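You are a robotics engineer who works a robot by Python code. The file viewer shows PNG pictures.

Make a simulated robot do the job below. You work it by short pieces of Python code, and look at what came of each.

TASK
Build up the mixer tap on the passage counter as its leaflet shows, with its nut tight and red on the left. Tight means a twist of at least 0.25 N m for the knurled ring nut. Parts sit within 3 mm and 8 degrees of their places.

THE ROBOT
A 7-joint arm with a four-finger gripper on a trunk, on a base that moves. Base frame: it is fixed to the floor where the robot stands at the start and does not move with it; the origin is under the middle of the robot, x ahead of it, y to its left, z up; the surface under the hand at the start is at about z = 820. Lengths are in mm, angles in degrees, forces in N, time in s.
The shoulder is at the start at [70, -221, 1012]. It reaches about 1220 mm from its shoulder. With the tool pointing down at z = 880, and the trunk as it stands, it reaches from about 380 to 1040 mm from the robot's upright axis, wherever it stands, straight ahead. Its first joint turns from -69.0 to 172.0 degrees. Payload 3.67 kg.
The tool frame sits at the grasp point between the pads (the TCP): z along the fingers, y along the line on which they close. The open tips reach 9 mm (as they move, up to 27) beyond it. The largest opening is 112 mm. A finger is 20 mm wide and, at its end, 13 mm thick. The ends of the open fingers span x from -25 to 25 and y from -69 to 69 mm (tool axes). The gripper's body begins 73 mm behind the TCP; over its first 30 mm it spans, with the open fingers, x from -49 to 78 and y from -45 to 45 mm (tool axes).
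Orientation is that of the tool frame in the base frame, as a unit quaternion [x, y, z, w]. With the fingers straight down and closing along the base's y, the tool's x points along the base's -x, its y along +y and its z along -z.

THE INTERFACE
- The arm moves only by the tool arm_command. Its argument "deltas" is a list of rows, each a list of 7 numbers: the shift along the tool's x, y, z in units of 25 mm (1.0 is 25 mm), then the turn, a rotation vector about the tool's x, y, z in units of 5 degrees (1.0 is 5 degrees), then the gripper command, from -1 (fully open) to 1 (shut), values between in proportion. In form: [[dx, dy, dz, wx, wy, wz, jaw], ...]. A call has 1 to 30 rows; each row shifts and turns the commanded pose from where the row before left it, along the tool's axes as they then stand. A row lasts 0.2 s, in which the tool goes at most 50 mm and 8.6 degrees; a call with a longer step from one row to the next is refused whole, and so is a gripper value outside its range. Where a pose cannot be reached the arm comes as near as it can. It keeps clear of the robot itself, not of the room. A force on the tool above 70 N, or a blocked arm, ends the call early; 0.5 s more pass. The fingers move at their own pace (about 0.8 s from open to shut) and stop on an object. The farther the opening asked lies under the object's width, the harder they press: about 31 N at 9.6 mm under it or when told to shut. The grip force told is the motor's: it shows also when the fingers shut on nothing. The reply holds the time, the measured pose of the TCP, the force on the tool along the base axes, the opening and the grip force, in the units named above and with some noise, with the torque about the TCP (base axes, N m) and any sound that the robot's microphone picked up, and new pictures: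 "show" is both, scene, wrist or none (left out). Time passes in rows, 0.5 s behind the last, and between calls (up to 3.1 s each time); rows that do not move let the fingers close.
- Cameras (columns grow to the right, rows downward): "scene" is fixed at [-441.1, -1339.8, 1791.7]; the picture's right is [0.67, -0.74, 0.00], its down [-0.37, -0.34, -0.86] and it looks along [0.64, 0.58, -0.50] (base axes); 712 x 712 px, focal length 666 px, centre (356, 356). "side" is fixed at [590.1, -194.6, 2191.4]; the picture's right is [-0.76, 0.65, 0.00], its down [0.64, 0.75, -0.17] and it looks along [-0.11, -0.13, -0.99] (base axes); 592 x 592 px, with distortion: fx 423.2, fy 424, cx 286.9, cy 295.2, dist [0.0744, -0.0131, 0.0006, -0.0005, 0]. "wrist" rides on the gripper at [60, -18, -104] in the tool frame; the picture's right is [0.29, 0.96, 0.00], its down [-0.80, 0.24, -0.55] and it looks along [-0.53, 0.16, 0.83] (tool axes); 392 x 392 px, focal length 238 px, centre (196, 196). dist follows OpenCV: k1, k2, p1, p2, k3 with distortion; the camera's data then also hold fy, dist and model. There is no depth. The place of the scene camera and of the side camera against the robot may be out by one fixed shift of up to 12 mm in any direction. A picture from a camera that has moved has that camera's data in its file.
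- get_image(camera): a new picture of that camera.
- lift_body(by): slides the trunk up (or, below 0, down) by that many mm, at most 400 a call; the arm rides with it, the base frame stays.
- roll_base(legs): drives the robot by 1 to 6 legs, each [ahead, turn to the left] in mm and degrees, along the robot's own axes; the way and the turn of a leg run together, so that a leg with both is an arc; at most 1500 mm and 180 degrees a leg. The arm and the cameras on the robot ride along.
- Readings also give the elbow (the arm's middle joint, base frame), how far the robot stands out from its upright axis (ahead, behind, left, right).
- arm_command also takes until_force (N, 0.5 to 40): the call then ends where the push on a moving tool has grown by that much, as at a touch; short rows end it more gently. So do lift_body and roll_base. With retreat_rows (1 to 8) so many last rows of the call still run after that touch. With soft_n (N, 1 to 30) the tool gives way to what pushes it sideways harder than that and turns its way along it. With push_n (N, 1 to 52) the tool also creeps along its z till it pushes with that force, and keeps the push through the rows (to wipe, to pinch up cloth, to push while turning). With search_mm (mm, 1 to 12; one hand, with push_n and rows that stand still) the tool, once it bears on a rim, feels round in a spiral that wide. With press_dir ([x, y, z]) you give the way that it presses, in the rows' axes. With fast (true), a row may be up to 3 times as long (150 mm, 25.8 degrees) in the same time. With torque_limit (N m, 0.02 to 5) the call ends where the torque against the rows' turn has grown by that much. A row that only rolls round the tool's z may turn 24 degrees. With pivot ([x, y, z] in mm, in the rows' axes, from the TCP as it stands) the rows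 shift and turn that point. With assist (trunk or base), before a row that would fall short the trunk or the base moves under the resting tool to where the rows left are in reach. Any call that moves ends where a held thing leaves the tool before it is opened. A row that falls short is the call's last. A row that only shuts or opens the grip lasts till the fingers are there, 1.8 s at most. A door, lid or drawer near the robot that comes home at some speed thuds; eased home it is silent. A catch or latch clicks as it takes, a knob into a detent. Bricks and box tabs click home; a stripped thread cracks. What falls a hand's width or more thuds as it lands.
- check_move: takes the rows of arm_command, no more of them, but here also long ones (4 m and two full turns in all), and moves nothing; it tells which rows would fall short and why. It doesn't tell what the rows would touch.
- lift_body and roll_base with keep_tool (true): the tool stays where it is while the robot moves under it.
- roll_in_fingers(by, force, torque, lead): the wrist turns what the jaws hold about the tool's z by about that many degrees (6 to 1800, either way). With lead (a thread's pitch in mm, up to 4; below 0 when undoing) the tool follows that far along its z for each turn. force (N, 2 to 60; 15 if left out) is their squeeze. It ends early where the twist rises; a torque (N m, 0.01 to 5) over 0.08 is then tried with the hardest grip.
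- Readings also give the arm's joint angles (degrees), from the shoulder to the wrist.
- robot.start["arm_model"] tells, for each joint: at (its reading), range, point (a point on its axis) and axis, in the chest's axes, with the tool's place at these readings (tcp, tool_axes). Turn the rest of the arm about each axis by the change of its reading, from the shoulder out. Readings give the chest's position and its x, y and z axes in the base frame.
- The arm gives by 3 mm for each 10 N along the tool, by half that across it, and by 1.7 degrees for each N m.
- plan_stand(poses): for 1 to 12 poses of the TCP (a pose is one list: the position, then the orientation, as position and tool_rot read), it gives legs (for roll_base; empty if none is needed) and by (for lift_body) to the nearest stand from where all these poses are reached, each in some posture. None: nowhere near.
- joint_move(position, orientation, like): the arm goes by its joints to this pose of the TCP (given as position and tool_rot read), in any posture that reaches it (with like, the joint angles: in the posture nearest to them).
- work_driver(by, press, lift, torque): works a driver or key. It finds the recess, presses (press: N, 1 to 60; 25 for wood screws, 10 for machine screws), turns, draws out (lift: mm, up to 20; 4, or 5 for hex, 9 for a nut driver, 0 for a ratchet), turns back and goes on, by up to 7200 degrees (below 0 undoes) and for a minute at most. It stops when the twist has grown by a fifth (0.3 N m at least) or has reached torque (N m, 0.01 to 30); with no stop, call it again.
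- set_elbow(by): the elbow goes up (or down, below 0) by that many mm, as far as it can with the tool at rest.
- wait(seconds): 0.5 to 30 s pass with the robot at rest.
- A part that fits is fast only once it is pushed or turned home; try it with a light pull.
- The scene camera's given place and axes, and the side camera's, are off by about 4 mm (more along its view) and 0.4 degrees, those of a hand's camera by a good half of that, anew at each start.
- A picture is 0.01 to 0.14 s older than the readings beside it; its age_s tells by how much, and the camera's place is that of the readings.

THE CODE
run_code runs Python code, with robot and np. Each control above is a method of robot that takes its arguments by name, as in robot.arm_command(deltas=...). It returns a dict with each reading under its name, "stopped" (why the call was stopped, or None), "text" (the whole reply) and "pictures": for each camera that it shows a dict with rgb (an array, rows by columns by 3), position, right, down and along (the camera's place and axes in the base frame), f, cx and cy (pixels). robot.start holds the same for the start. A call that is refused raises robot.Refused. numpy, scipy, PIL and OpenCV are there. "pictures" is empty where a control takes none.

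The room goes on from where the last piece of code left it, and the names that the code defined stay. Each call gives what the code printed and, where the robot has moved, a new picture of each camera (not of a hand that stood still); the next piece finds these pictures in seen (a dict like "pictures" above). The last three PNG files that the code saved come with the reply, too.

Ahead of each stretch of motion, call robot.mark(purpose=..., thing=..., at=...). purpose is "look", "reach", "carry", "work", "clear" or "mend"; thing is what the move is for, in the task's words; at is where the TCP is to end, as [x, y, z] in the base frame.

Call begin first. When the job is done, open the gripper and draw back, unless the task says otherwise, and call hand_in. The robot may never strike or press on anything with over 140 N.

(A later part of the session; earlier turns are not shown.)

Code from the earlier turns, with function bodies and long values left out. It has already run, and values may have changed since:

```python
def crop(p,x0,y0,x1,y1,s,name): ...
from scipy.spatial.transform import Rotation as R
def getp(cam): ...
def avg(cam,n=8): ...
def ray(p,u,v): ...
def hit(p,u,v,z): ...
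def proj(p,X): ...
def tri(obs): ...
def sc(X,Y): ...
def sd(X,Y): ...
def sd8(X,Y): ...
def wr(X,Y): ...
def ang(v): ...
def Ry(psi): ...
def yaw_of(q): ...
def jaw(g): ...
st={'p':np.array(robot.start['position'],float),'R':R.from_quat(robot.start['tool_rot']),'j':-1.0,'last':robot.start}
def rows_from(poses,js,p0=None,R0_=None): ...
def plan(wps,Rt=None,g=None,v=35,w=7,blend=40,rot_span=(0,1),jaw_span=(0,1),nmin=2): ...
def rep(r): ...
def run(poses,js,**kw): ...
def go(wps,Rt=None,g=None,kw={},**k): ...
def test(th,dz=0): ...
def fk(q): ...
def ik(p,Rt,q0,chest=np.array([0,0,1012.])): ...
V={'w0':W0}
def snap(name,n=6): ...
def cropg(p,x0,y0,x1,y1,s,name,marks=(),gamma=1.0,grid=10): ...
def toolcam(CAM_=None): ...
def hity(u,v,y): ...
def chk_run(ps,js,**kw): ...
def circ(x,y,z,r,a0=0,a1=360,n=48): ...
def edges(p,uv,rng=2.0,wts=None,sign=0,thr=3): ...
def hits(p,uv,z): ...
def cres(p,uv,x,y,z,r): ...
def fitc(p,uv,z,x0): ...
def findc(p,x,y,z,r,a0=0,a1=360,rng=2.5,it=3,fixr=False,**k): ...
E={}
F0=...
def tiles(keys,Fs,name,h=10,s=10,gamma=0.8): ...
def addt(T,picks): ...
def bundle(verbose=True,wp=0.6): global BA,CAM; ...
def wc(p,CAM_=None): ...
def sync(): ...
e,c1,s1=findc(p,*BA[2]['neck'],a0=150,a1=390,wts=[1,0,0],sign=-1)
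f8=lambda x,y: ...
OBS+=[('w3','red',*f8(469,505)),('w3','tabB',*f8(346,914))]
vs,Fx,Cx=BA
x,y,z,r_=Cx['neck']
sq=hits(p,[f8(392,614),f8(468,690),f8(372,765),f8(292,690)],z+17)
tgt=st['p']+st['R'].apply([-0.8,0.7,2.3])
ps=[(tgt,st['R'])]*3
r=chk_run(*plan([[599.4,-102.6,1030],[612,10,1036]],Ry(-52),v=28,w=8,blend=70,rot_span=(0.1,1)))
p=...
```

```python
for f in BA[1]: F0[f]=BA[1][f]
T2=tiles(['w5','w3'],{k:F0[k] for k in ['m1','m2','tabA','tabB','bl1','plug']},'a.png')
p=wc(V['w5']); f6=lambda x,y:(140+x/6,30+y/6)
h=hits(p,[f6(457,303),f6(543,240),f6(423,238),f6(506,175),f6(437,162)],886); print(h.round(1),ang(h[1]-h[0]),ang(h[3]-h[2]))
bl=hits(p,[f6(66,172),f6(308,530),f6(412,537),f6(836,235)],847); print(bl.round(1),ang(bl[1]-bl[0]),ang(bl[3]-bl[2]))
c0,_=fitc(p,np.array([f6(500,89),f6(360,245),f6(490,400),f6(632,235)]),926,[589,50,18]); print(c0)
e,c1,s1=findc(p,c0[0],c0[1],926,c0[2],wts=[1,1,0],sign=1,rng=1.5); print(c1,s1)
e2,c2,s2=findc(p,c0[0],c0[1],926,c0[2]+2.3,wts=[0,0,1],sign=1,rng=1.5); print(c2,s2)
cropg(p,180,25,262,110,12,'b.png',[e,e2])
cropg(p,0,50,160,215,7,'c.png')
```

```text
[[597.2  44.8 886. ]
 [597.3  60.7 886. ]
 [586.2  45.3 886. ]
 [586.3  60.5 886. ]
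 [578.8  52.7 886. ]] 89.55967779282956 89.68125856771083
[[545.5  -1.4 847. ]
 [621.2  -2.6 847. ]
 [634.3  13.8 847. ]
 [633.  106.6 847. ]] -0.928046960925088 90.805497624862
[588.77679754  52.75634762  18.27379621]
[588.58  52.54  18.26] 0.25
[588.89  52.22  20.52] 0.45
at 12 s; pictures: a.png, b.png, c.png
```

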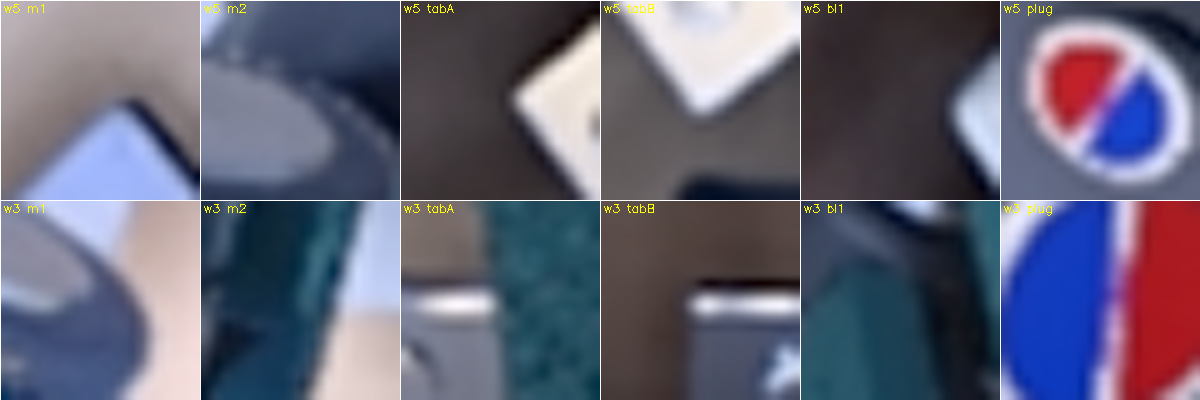

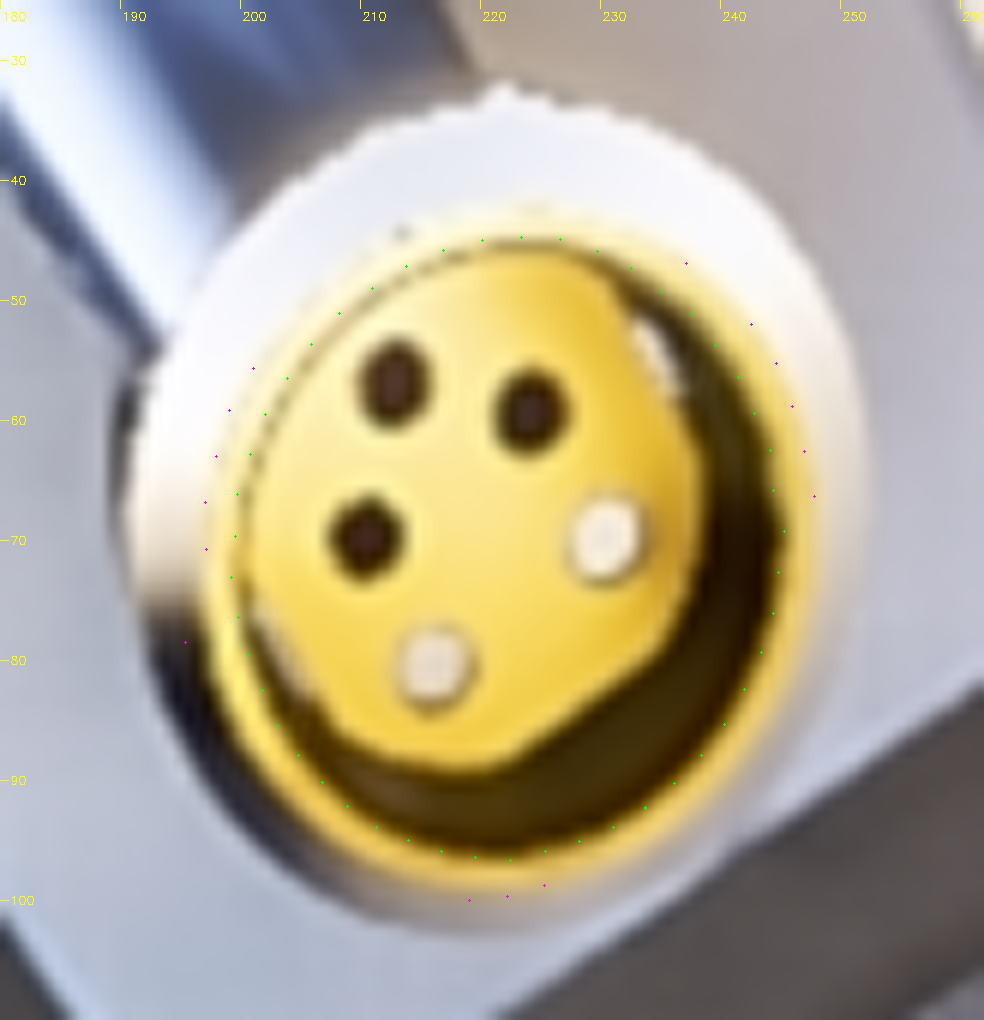

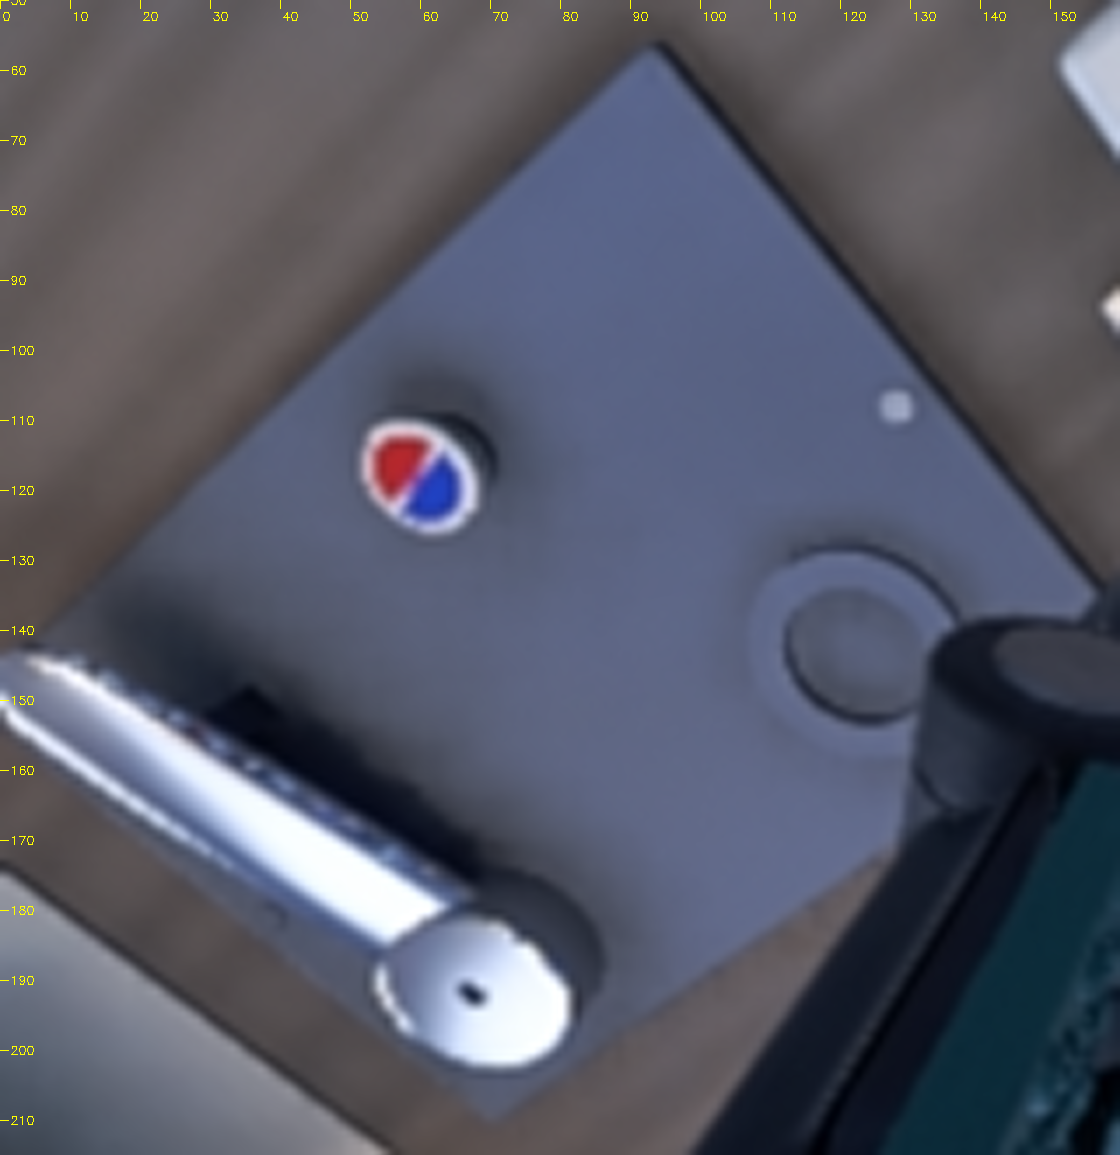

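```python
addt(T2,[(121,100),(523,100),(702,107),(1105,101),(489,303),(1120,293)])
OBS+=[('w5','hub',472/7,50+994/7),('w0','hub',230+262/7,468/7),('w5','scr',896/7,50+407/7),('w1','scr',210+812/14,55+557/14),('w2','scr',165+842/14,90+950/14)]
F0['hub']=[604,-212,855]; F0['scr']=[569,-65,828]
bundle()
vs,Fx,Cx=BA
p=vs['w5']; print(fitc(p,e,926,[589,52,18])); E['w5','bore']=e
h=hits(p,[f6(457,303),f6(543,240),f6(423,238),f6(506,175),f6(437,162)],886); print(h.round(1),ang(h[1]-h[0]),ang(h[3]-h[2]))
# hand frame: world-like frame with TCP at the origin and psi=0
def hc(p): 
    o=dict(p); o['tcp']=np.zeros(3); o['q']=[0,1,0,0]; return wc(o)
for k in ['w4','w5']:
    p=hc(V[k])
    for nm,z,r_,w_ in [('neck',-21.2,12.6,[1,0,0]),('neckbot',-29.7,12.6,[1,0,0]),('sh',-29.7,17.3,[0,0,1]),('bot',-70,17.3,None)]:
        e_,c1,s1=findc(p,0,0,z,r_,a0=140,a1=215,fixr=True,rng=2,wts=w_,thr=1); print(k,nm,c1,s1,len(e_))
p=hc(V['w5'])
d=hits(p,[f6(408,798),f6(266,893)],-21.2); print(d,ang(d[0]-d[1]),ang(d[0]))
sq=hits(p,[f6(344,889),f6(406,952),f6(333,1005),f6(272,940)],-4.2); print(sq.round(1),sq.mean(0),[ang(sq[i]-sq[i-1]) for i in range(4)])
cropg(p,160,105,240,205,11,'a.png',[proj(p,circ(0,0,-21.2,12.6)),proj(p,circ(0,0,-29.7,17.3)),proj(p,circ(0,0,-70,17.3))],gamma=0.7)
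```

```text
cost 45.21387260537879 348 cam [ 2.03 -1.04  0.03  0.07  0.02 -0.15  0.51] [0.44 0.25 2.   0.07 0.11 0.1  0.91] pads [24.69  5.15 44.06  0.48  2.2  10.36 24.2  27.63]
w0 [-0.05  0.01 -0.01 -0.02  0.02 -0.  ]
w1 [-0.19  0.31  0.13  0.08  0.06 -0.15]
w2 [-0.08 -0.42  0.05 -0.02 -0.02  0.06]
w3 [ 0.4   0.17 -0.24  0.02  0.    0.04]
w5 [-0.02 -0.11  0.05 -0.03  0.01  0.02]
{'bl2': [634.0, -1.0, 843.5], 'hub': [604.2, -212.9, 846.8], 'leaf': [669.0, -88.8, 822.3], 'm1': [504.6, -58.1, 825.7], 'm2': [633.5, -58.1, 825.8], 'plug': [529.1, -137.8, 840.9], 'red': [592.6, -108.0, 881.2], 'scr': [569.2, -64.8, 827.3], 'tabA': [579.0, -24.0, 821.7], 'tabB': [600.1, -23.9, 821.4]}
neck [ 599.17 -102.53  880.12   12.61] [0.24 0.52 2.37 0.09]
(array([588.60543102,  52.19281301,  18.28563222]), np.float64(0.24987101803029002))
[[597.2  44.4 886. ]
 [597.3  60.3 886. ]
 [586.2  44.9 886. ]
 [586.3  60.1 886. ]
 [578.7  52.3 886. ]] 89.58016305544523 89.69631386682215
w4 neck [-0.07  0.26 12.6 ] 0.12 48
w4 neckbot [-0.25  0.16 12.6 ] 0.09 48
w4 sh [ 0.07 -0.66 17.3 ] 0.42 38
w4 bot [ 0.15  0.26 17.3 ] 0.1 48
w5 neck [-0.03  0.07 12.6 ] 0.29 38
w5 neckbot [-0.27  0.19 12.6 ] 0.12 48
w5 sh [-0.05  0.08 17.3 ] 0.32 46
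w5 bot [ 0.2   0.71 17.3 ] 0.25 47
[[ -6.68228583   5.04533673 -21.2       ]
 [  7.32636841  -5.23967621 -21.2       ]] 143.7142593466892 142.94604352171726
[[-4.5 -0.7 -4.2]
 [ 0.   6.4 -4.2]
 [ 7.3  1.8 -4.2]
 [ 2.3 -5.3 -4.2]] [ 1.29037514  0.53798996 -4.2       ] [145.89131347014765, 57.62507786175324, -32.02465987300513, -125.32285448300692]
at 12 s; pictures: a.png
```

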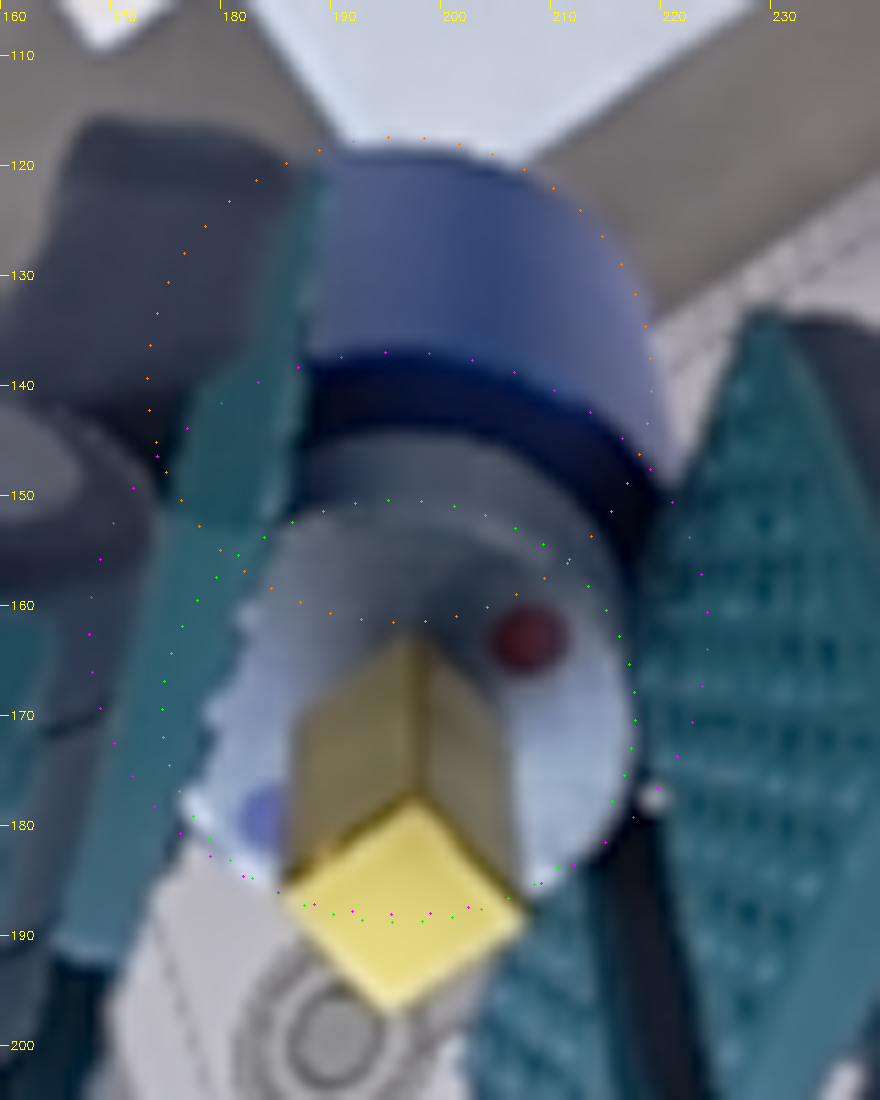

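```python
sync()
r=chk_run(*plan([[590,50,1026],[588.5,52.2,1004]],Ry(-54.8),v=18,blend=18))
p=snap('w6'); p=wc(p)
cropg(p,160,90,240,190,11,'a.png',[proj(p,circ(588.6,52.2,925,18.2,n=90)),proj(p,circ(588.6,52.2,925,20.5,n=90)),proj(p,circ(588.6,52.2,915,26,n=90))],gamma=0.7)
S=avg('scene',6); cropg(S,205,285,265,355,14,'b.png',gamma=0.7)
```

```text
t 13.4 pos [588.5, 51.4, 1004.3] yaw -54.6 lean [-0.05 -0.1 ] F [-0.5, 1.0, -1.5] T [0.02, 0.0, -0.02] gap 22.4 gf 30.8 stop: None
    joint angles: [164.3, -7.2, 27.3, 111.6, -1.3, -51.2, 83.5]
    elbow: [240.8, -142.8, 1500.1]
    joints allow a turn about the tool's z of: [20.0, -310.0]
at 13 s; pictures: scene, wrist, side, a.png, b.png
```

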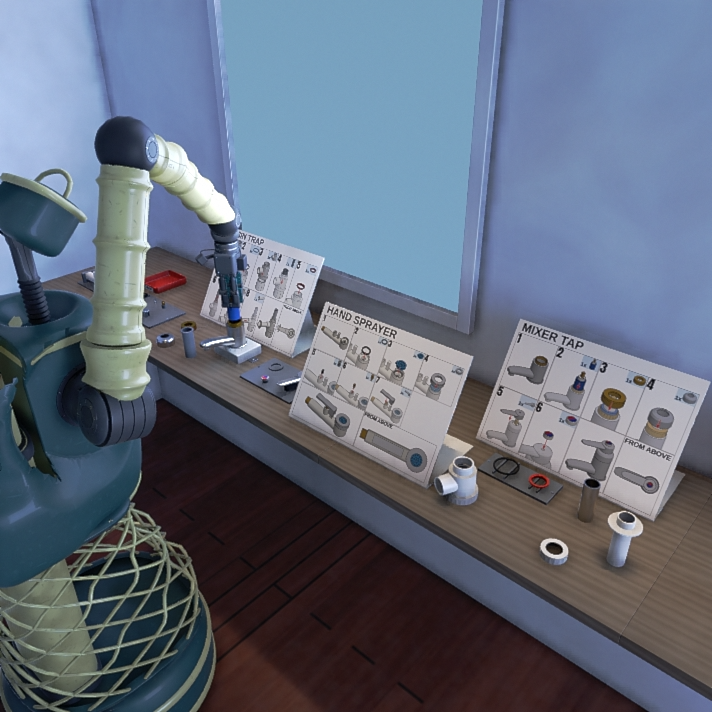

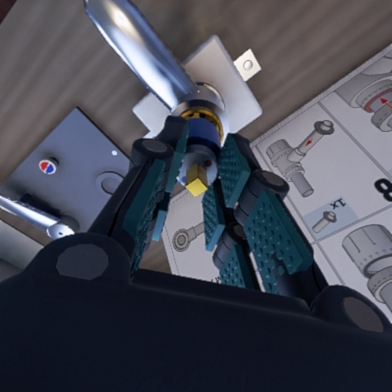

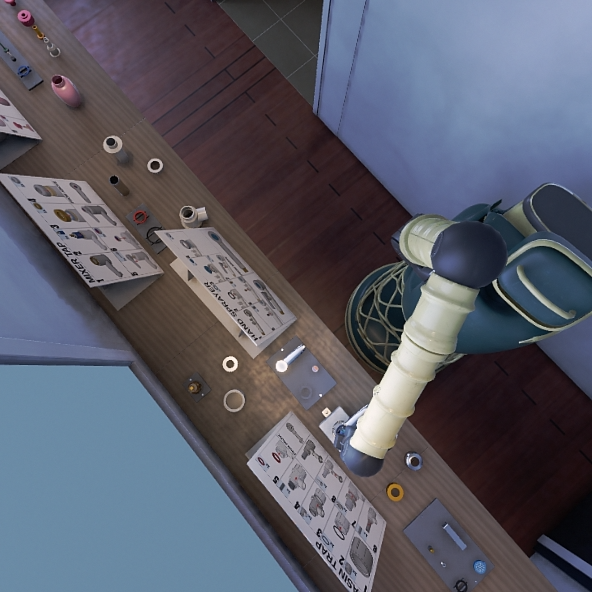

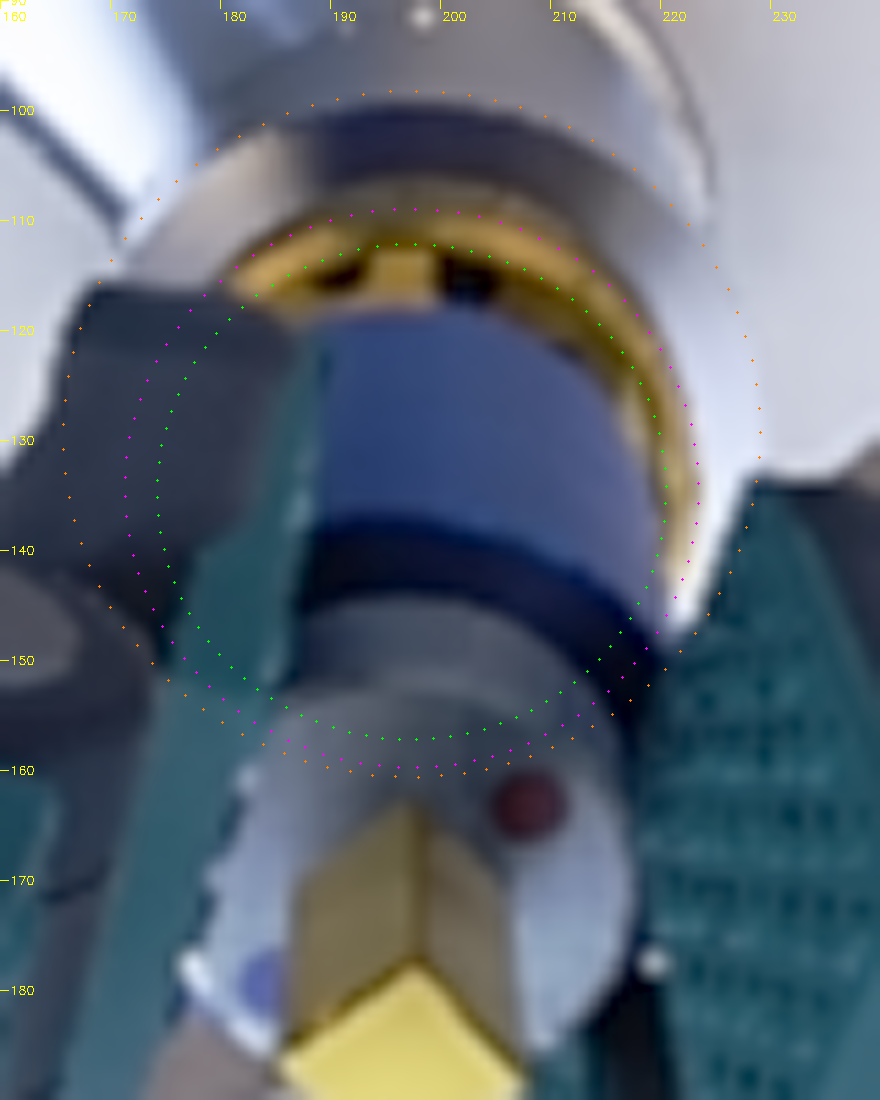

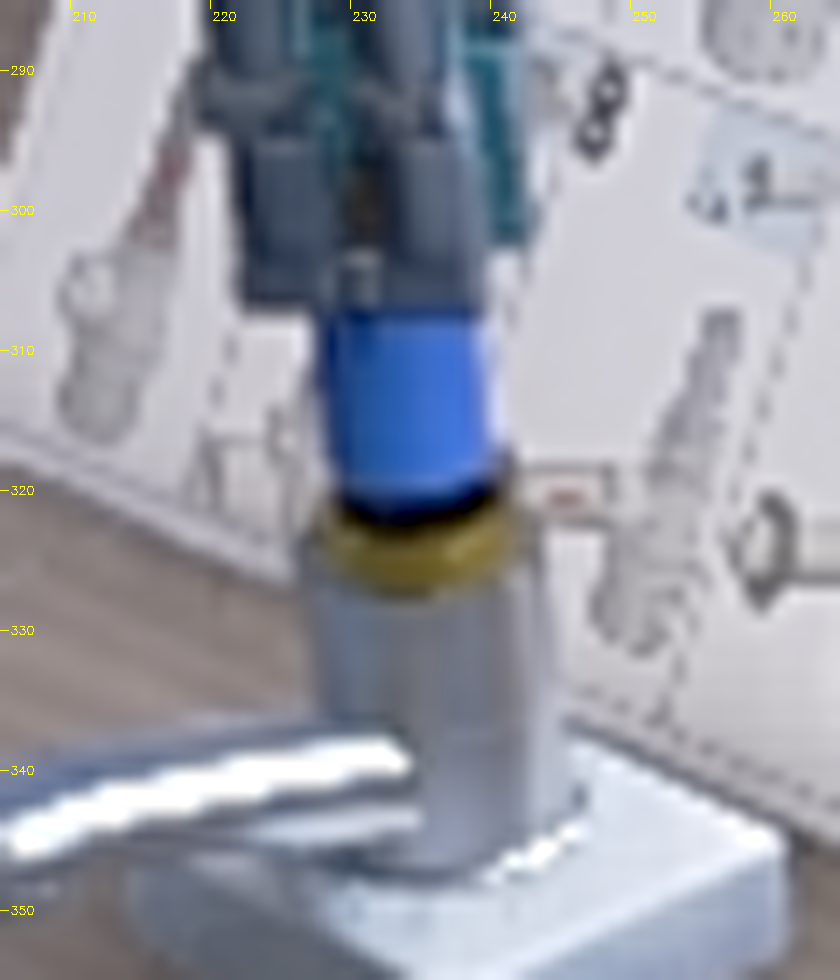

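```python
sync()
ps=[(np.array([588.5,52.0,z]),Ry(-54.8)) for z in np.r_[np.arange(1001,961,-4.5),np.arange(961,951,-2)]]
r=run(ps,[st['j']]*len(ps),until_force=5)
p=snap('w7'); p=wc(p)
cropg(p,155,100,245,200,11,'a.png',[proj(p,circ(588.6,52.2,925,18.2,n=60)),proj(p,circ(588.6,52.2,925,20.5,n=60))],gamma=0.7)
S=avg('scene',6); cropg(S,205,285,265,355,14,'b.png',gamma=0.7)
```

```text
t 16.7 pos [588.2, 51.4, 956.7] yaw -55.0 lean [-0.1   0.05] F [0.8, 0.8, 1.2] T [-0.01, 0.03, -0.01] gap 22.4 gf 30.5 stop: stopped in row 14: the force on the tool changed by as much as was asked; the commanded pose now lies on the row's line, as far along as the tool got
    joint angles: [161.5, -8.9, 26.6, 113.6, -0.7, -46.0, 83.6]
    elbow: [262.0, -123.9, 1486.7]
    joints allow a turn about the tool's z of: [30.0, -310.0]
    stopped in row 14: the force on the tool changed by as much as was asked; the commanded pose now lies on the row's line, as far along as the tool got
at 17 s; pictures: scene, wrist, side, a.png, b.png
```

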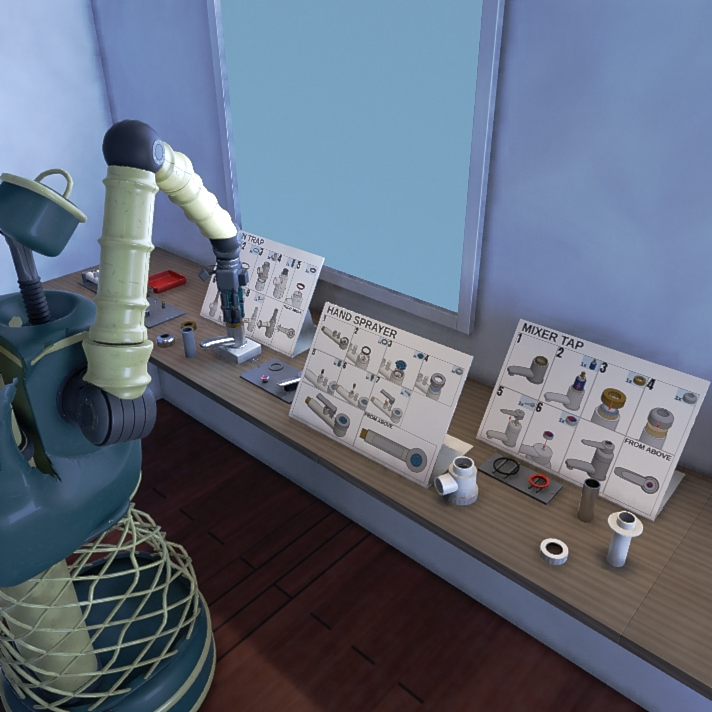

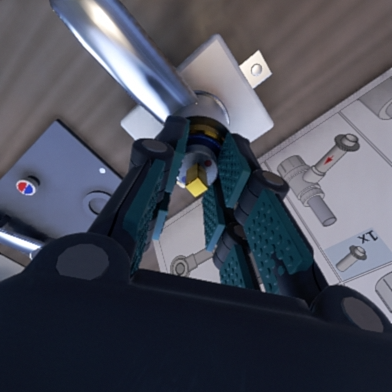

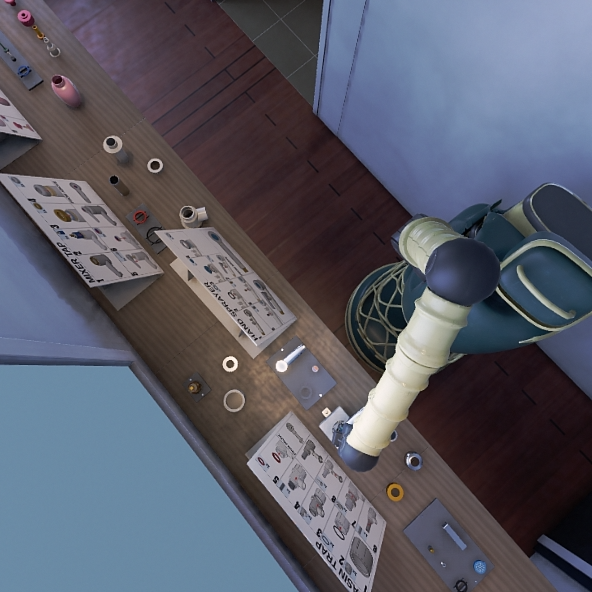

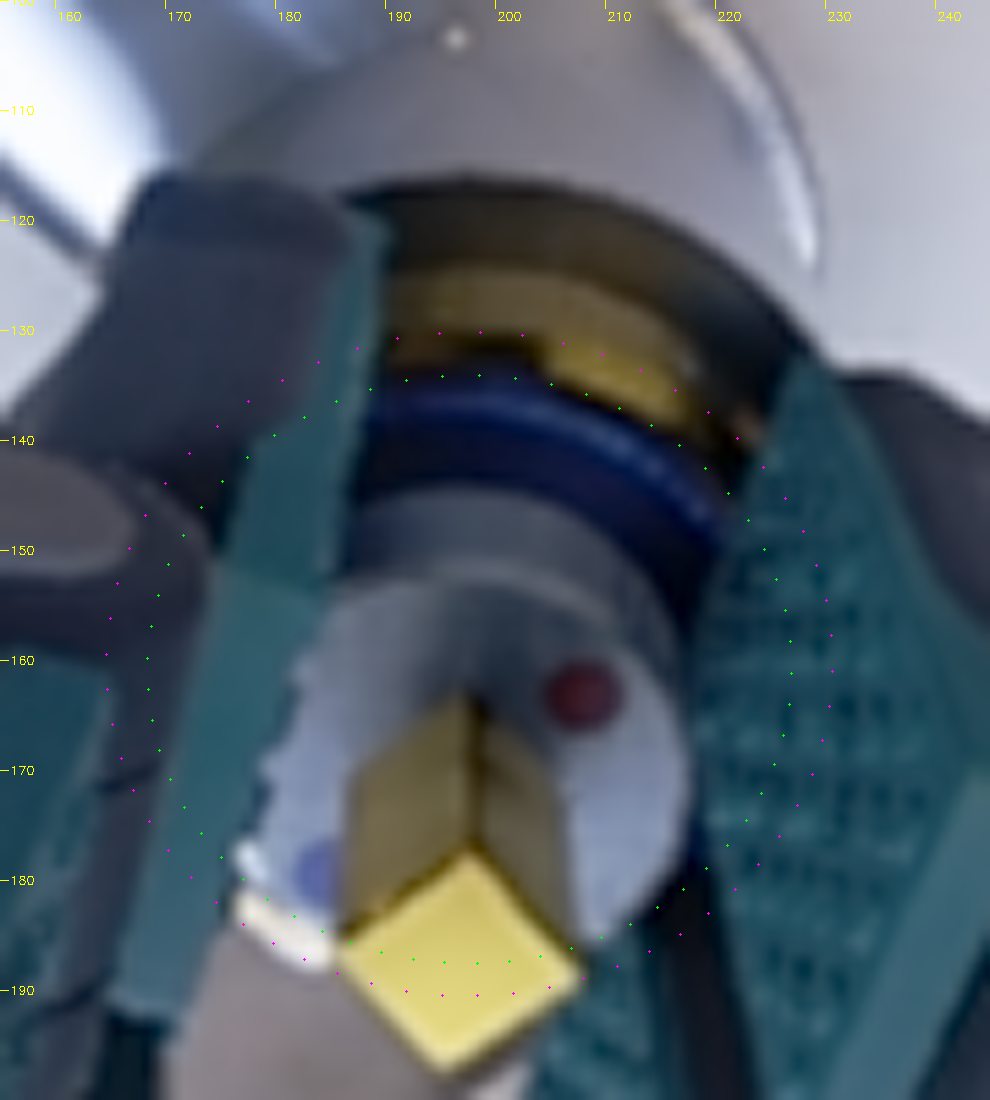

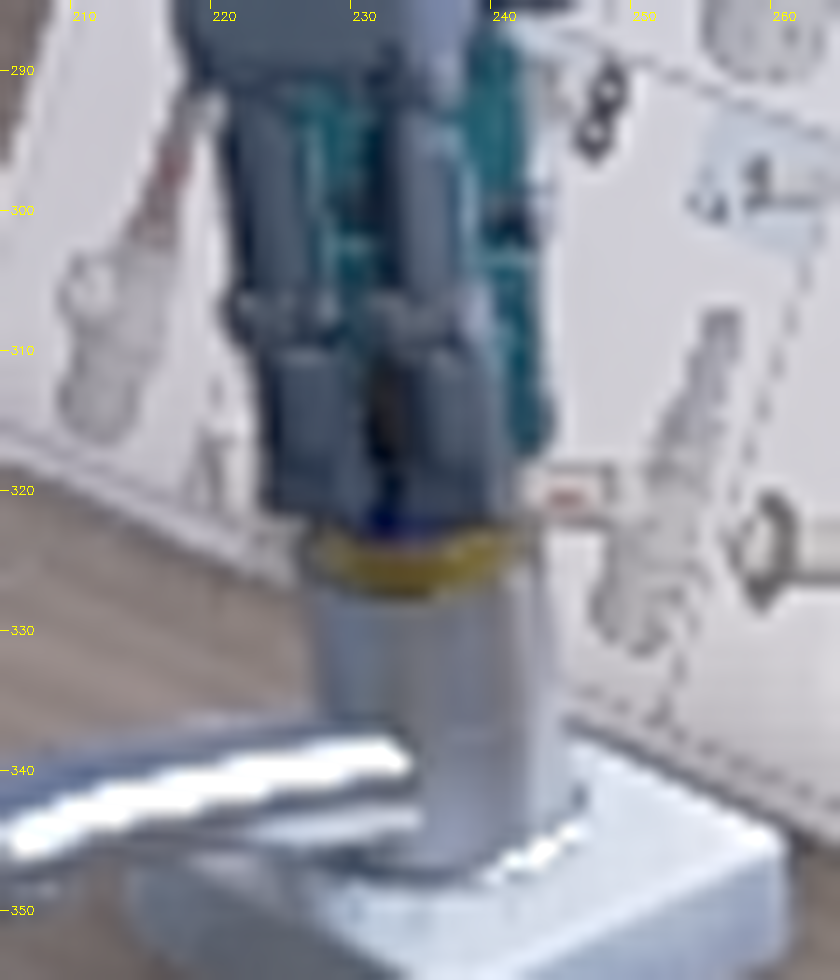

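```python
p5=BA[0]['w5']; p6=wc(V['w6'])
f12=lambda x,y:(180+x/12,25+y/12)
fl=np.array([f12(705,480),f12(695,570),f12(665,645),f12(520,755),f12(450,772),f12(380,755),f12(335,725),f12(600,275)])
for z in [878,882,886,890]:
    X=hits(p5,fl,z); print(z,np.hypot(X[:,0]-588.6,X[:,1]-52.2).round(1), proj(p6,hits(p5,[f12(395,383),f12(530,412)],z)).round(1).tolist())
X=hits(p5,[f12(395,383),f12(530,412)],886)
cropg(p6,175,100,225,135,20,'a.png',[proj(p6,circ(*X[0],2.9)),proj(p6,circ(*X[1],2.9))],gamma=0.7)
```

```text
878 [20.3 20.8 21.2 20.5 20.7 20.1 19.3 18.5] [[191.7, 110.8], [203.3, 112.4]]
882 [19.7 20.1 20.4 19.8 20.1 19.5 18.9 18.3] [[191.3, 111.7], [203.0, 113.3]]
886 [19.1 19.4 19.7 19.  19.4 19.  18.4 18.1] [[190.9, 112.6], [202.6, 114.2]]
890 [18.5 18.7 18.9 18.3 18.7 18.4 18.  18. ] [[190.6, 113.5], [202.2, 115.1]]
at 17 s; pictures: a.png
```

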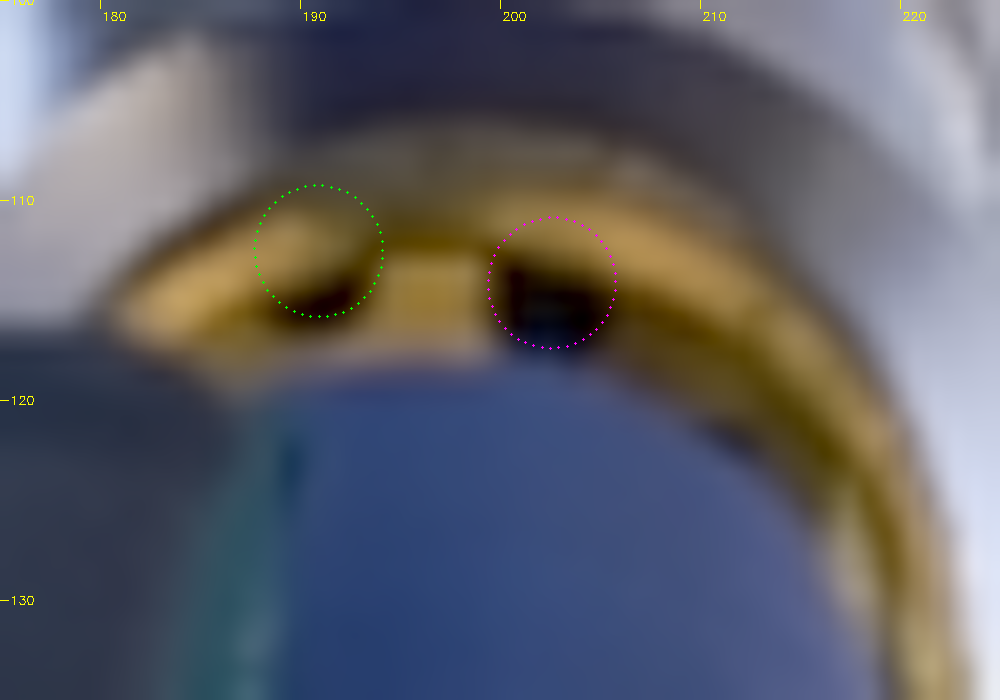

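```python
robot.mark(purpose='work',thing='cartridge',at=[588.3,51.6,956])
def still(n,**kw):
    r=robot.arm_command(deltas=[[0,0,0,0,0,0,st['j']]]*n,**kw); rep(r); sync(); return r
r=still(5,push_n=14)
p=snap('w8'); p=wc(p)
cropg(p,155,100,245,200,11,'a.png',[proj(p,circ(588.6,52.2,925,18.2,n=60)),proj(p,circ(588.6,52.2,925,20.5,n=60))],gamma=0.7)
```

```text
t 17.8 pos [588.2, 51.5, 956.7] yaw -55.0 lean [-0.1   0.05] F [0.0, -0.9, 13.2] T [-0.02, 0.11, -0.02] gap 22.4 gf 30.6 stop: None
    mean force: [0.33, -0.63, 10.54]
    joint angles: [161.4, -9.0, 26.6, 113.5, -0.7, -46.0, 83.6]
    elbow: [263.0, -125.3, 1487.2]
    joints allow a turn about the tool's z of: [30.0, -310.0]
at 18 s; pictures: scene, wrist, side, a.png
```

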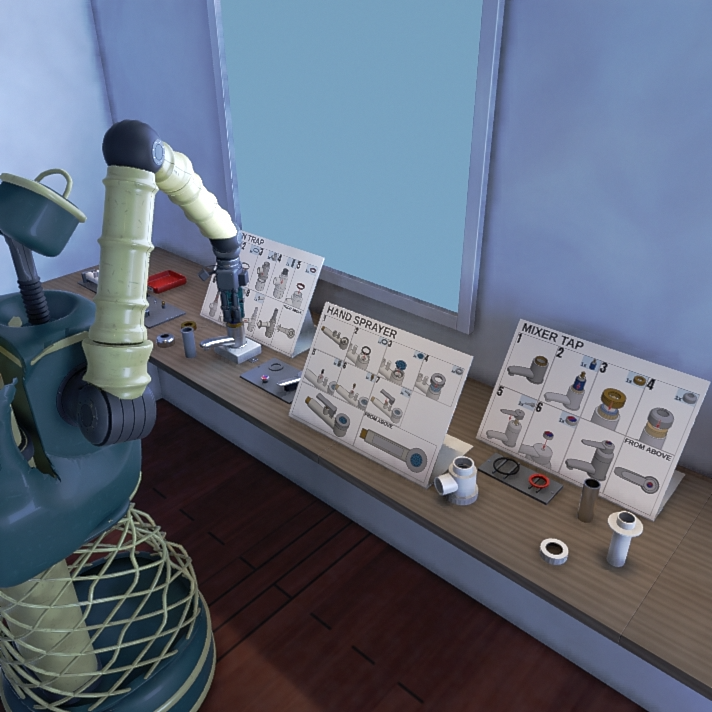

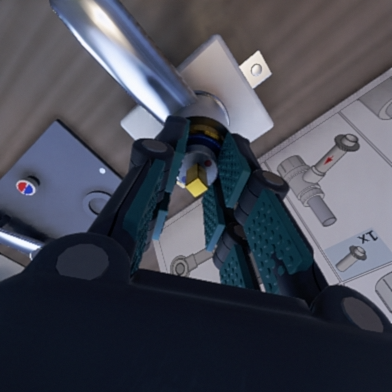

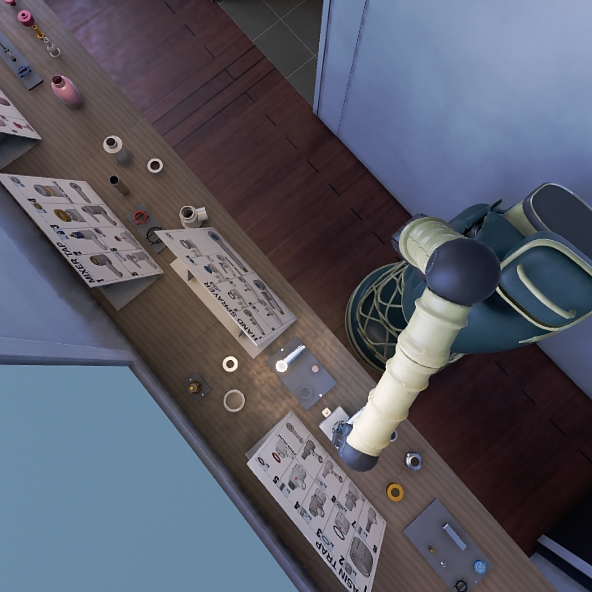

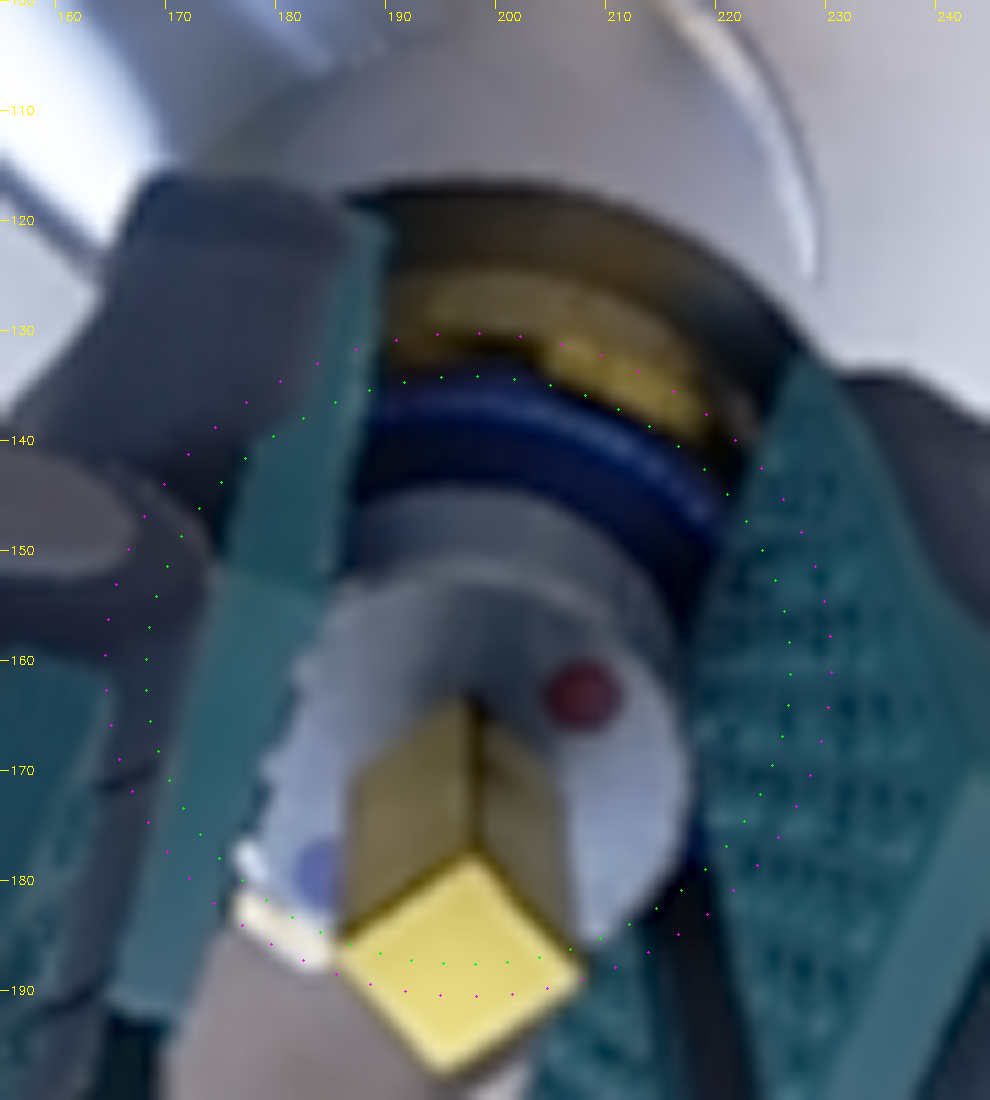

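```python
def release(up,g):
    sync(); q=st['p'].copy()
    ps=[(q+[0,0,up],st['R'])]*2
    r=run(ps,[st['j'],jaw(g)]); sync(); return r
robot.mark(purpose='clear',thing='cartridge',at=[588,52,1000])
release(3.8,38)
robot.mark(purpose='reach',thing='knurled ring nut',at=[583,281,848])
r=chk_run(*plan([[588.3,51.6,1012],[585,200,1000],[583,280,915]],Ry(45),g=72,v=30,w=8,blend=45,rot_span=(0.08,1),jaw_span=(0,0.4)))
if r:
    p=snap('w9'); cropg(p,140,70,270,200,8,'a.png',gamma=0.75)
    S=avg('scene',6); cropg(S,150,285,265,365,10,'b.png',gamma=0.7)
```

```text
t 18.7 pos [588.1, 52.0, 954.4] yaw -55.0 lean [-0.1   0.05] F [0.2, 0.2, -0.2] T [-0.01, -0.02, 0.03] gap 37.7 gf 0.2 stop: None
    joint angles: [161.4, -9.0, 26.6, 113.7, -0.7, -45.8, 83.5]
    elbow: [263.0, -125.3, 1487.2]
    joints allow a turn about the tool's z of: [30.0, -310.0]
t 22.6 pos [582.0, 280.5, 914.5] yaw 45.0 lean [0.38 0.28] F [-0.9, -0.5, -0.3] T [0.01, -0.02, -0.01] gap 71.1 gf 0.1 stop: None
    joint angles: [141.4, -11.7, 51.8, 95.7, -29.3, -54.0, 21.9]
    elbow: [401.1, -90.3, 1391.5]
    joints allow a turn about the tool's z of: [20.0, -220.0]
at 23 s; pictures: scene, wrist, side, a.png, b.png
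```

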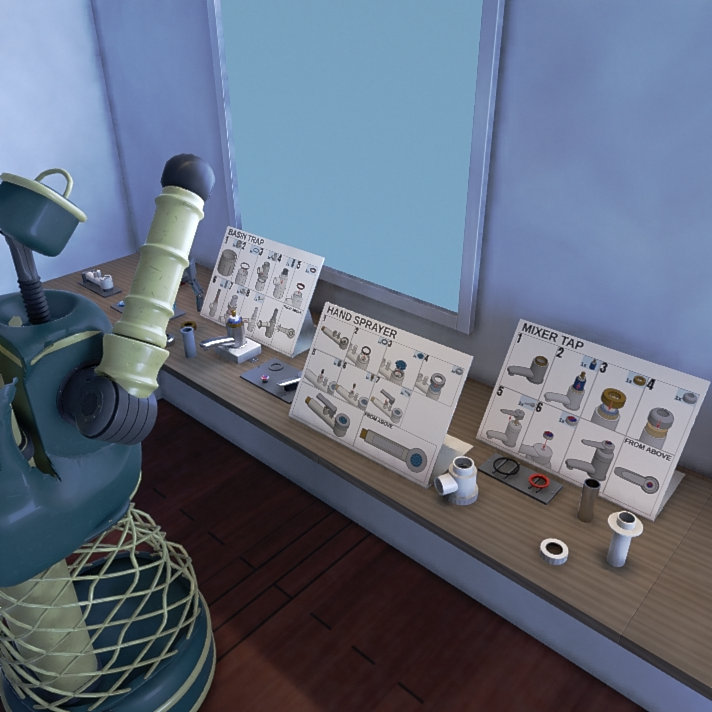

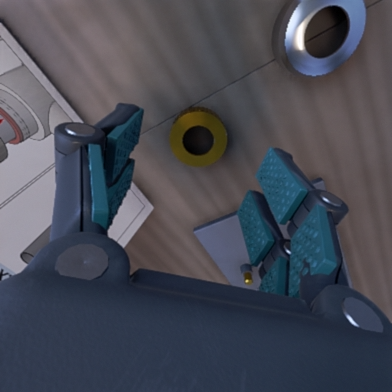

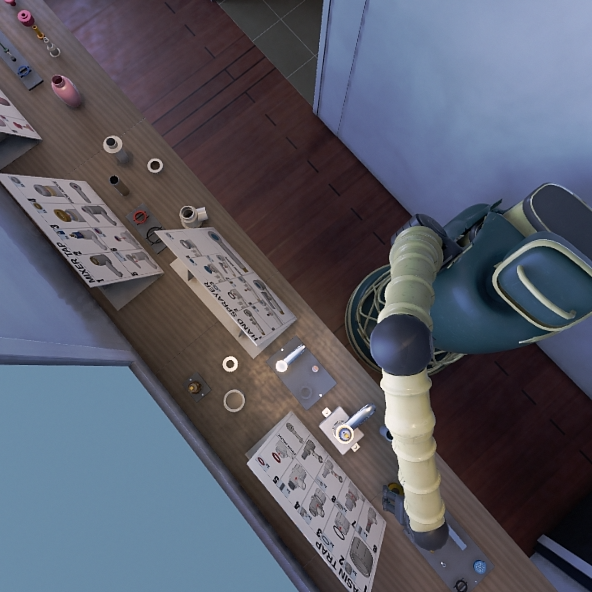

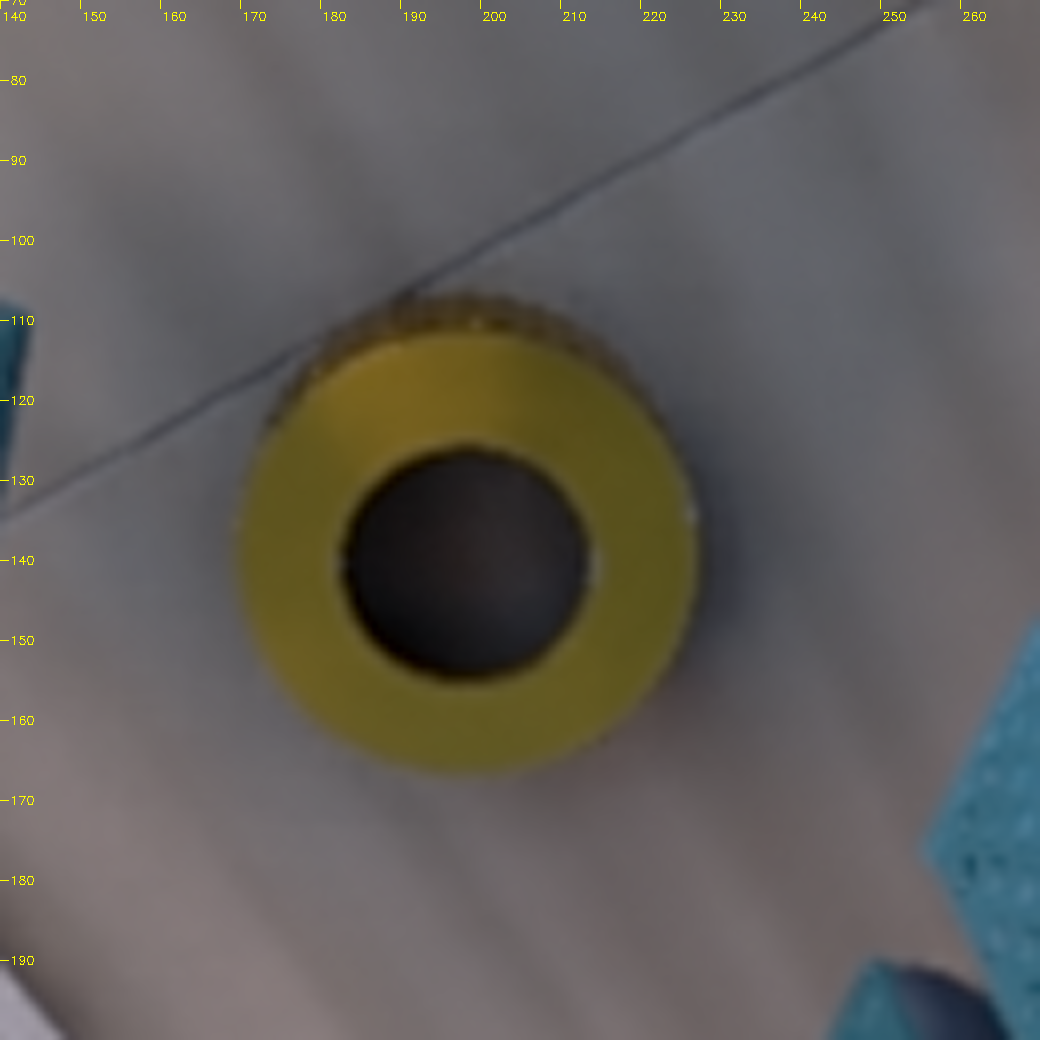

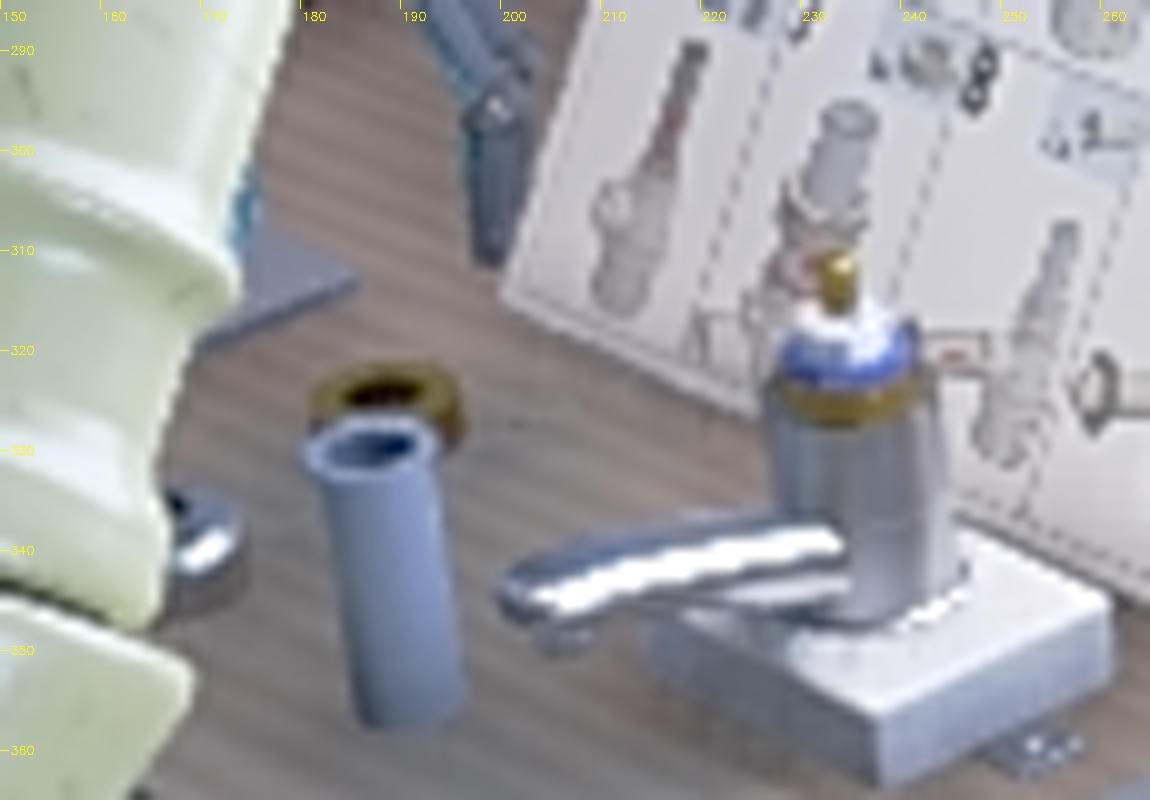

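```python
p=wc(V['w9']); g8=lambda x,y:(140+x/8,70+y/8)
for z in [833,836,839]:
    c0=hits(p,g8(467,563),z)[0]
    e1,c1,s1=findc(p,c0[0],c0[1],z,13,wts=[1,1,-2],sign=1); e2,c2,s2=findc(p,c0[0],c0[1],z,24,a0=-40,a1=160,wts=[1,1,-2],sign=-1)
    print(z,c1,s1,c2,s2)
    for zb in [818,820,822]:
        e3,c3,s3=findc(p,c2[0],c2[1],zb,c2[2],a0=190,a1=290,fixr=True,wts=[0,0,1],sign=1); print('   bottom',zb,c3,s3)
print(tri([(p,*g8(467,563)),sc(293,268)]),tri([(p,*g8(467,563)),sd(677,812)]))
cropg(p,260,0,380,90,9,'a.png',gamma=0.8)
print('cap',tri([(p,326,32),sc(174,327)]),tri([(p,326,32),(wc(V['w1']),392,226)]))
cropg(V['w1'],330,195,392,270,12,'b.png',gamma=0.8)
D=avg('side',6); cropg(D,320,405,380,460,14,'c.png')
```

```text
833 [583.28 285.71  12.45] 0.24 [583.31 285.76  23.18] 0.08
   bottom 818 [583.72 285.36  23.18] 0.42
   bottom 820 [583.53 284.92  23.18] 0.46
   bottom 822 [583.29 284.58  23.18] 0.46
836 [582.75 284.69  12.25] 0.24 [582.77 284.73  22.82] 0.08
   bottom 818 [583.47 285.06  22.82] 0.42
   bottom 820 [583.29 284.63  22.82] 0.41
   bottom 822 [583.11 284.2   22.82] 0.43
839 [582.22 283.67  12.04] 0.24 [582.24 283.71  22.44] 0.08
   bottom 818 [583.29 284.64  22.44] 0.44
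   bottom 820 [583.05 284.29  22.44] 0.41
   bottom 822 [582.85 283.87  22.44] 0.41
(array([584.2, 282.8, 836.5]), [2.2, 2.2]) (array([577.6, 274.4, 863. ]), [0.6, 0.6])
cap (array([483.1, 257. , 845.1]), [0.6, 0.6]) (array([483.9, 258. , 841.6]), [2.5, 2.5])
at 23 s; pictures: a.png, b.png, c.png
```

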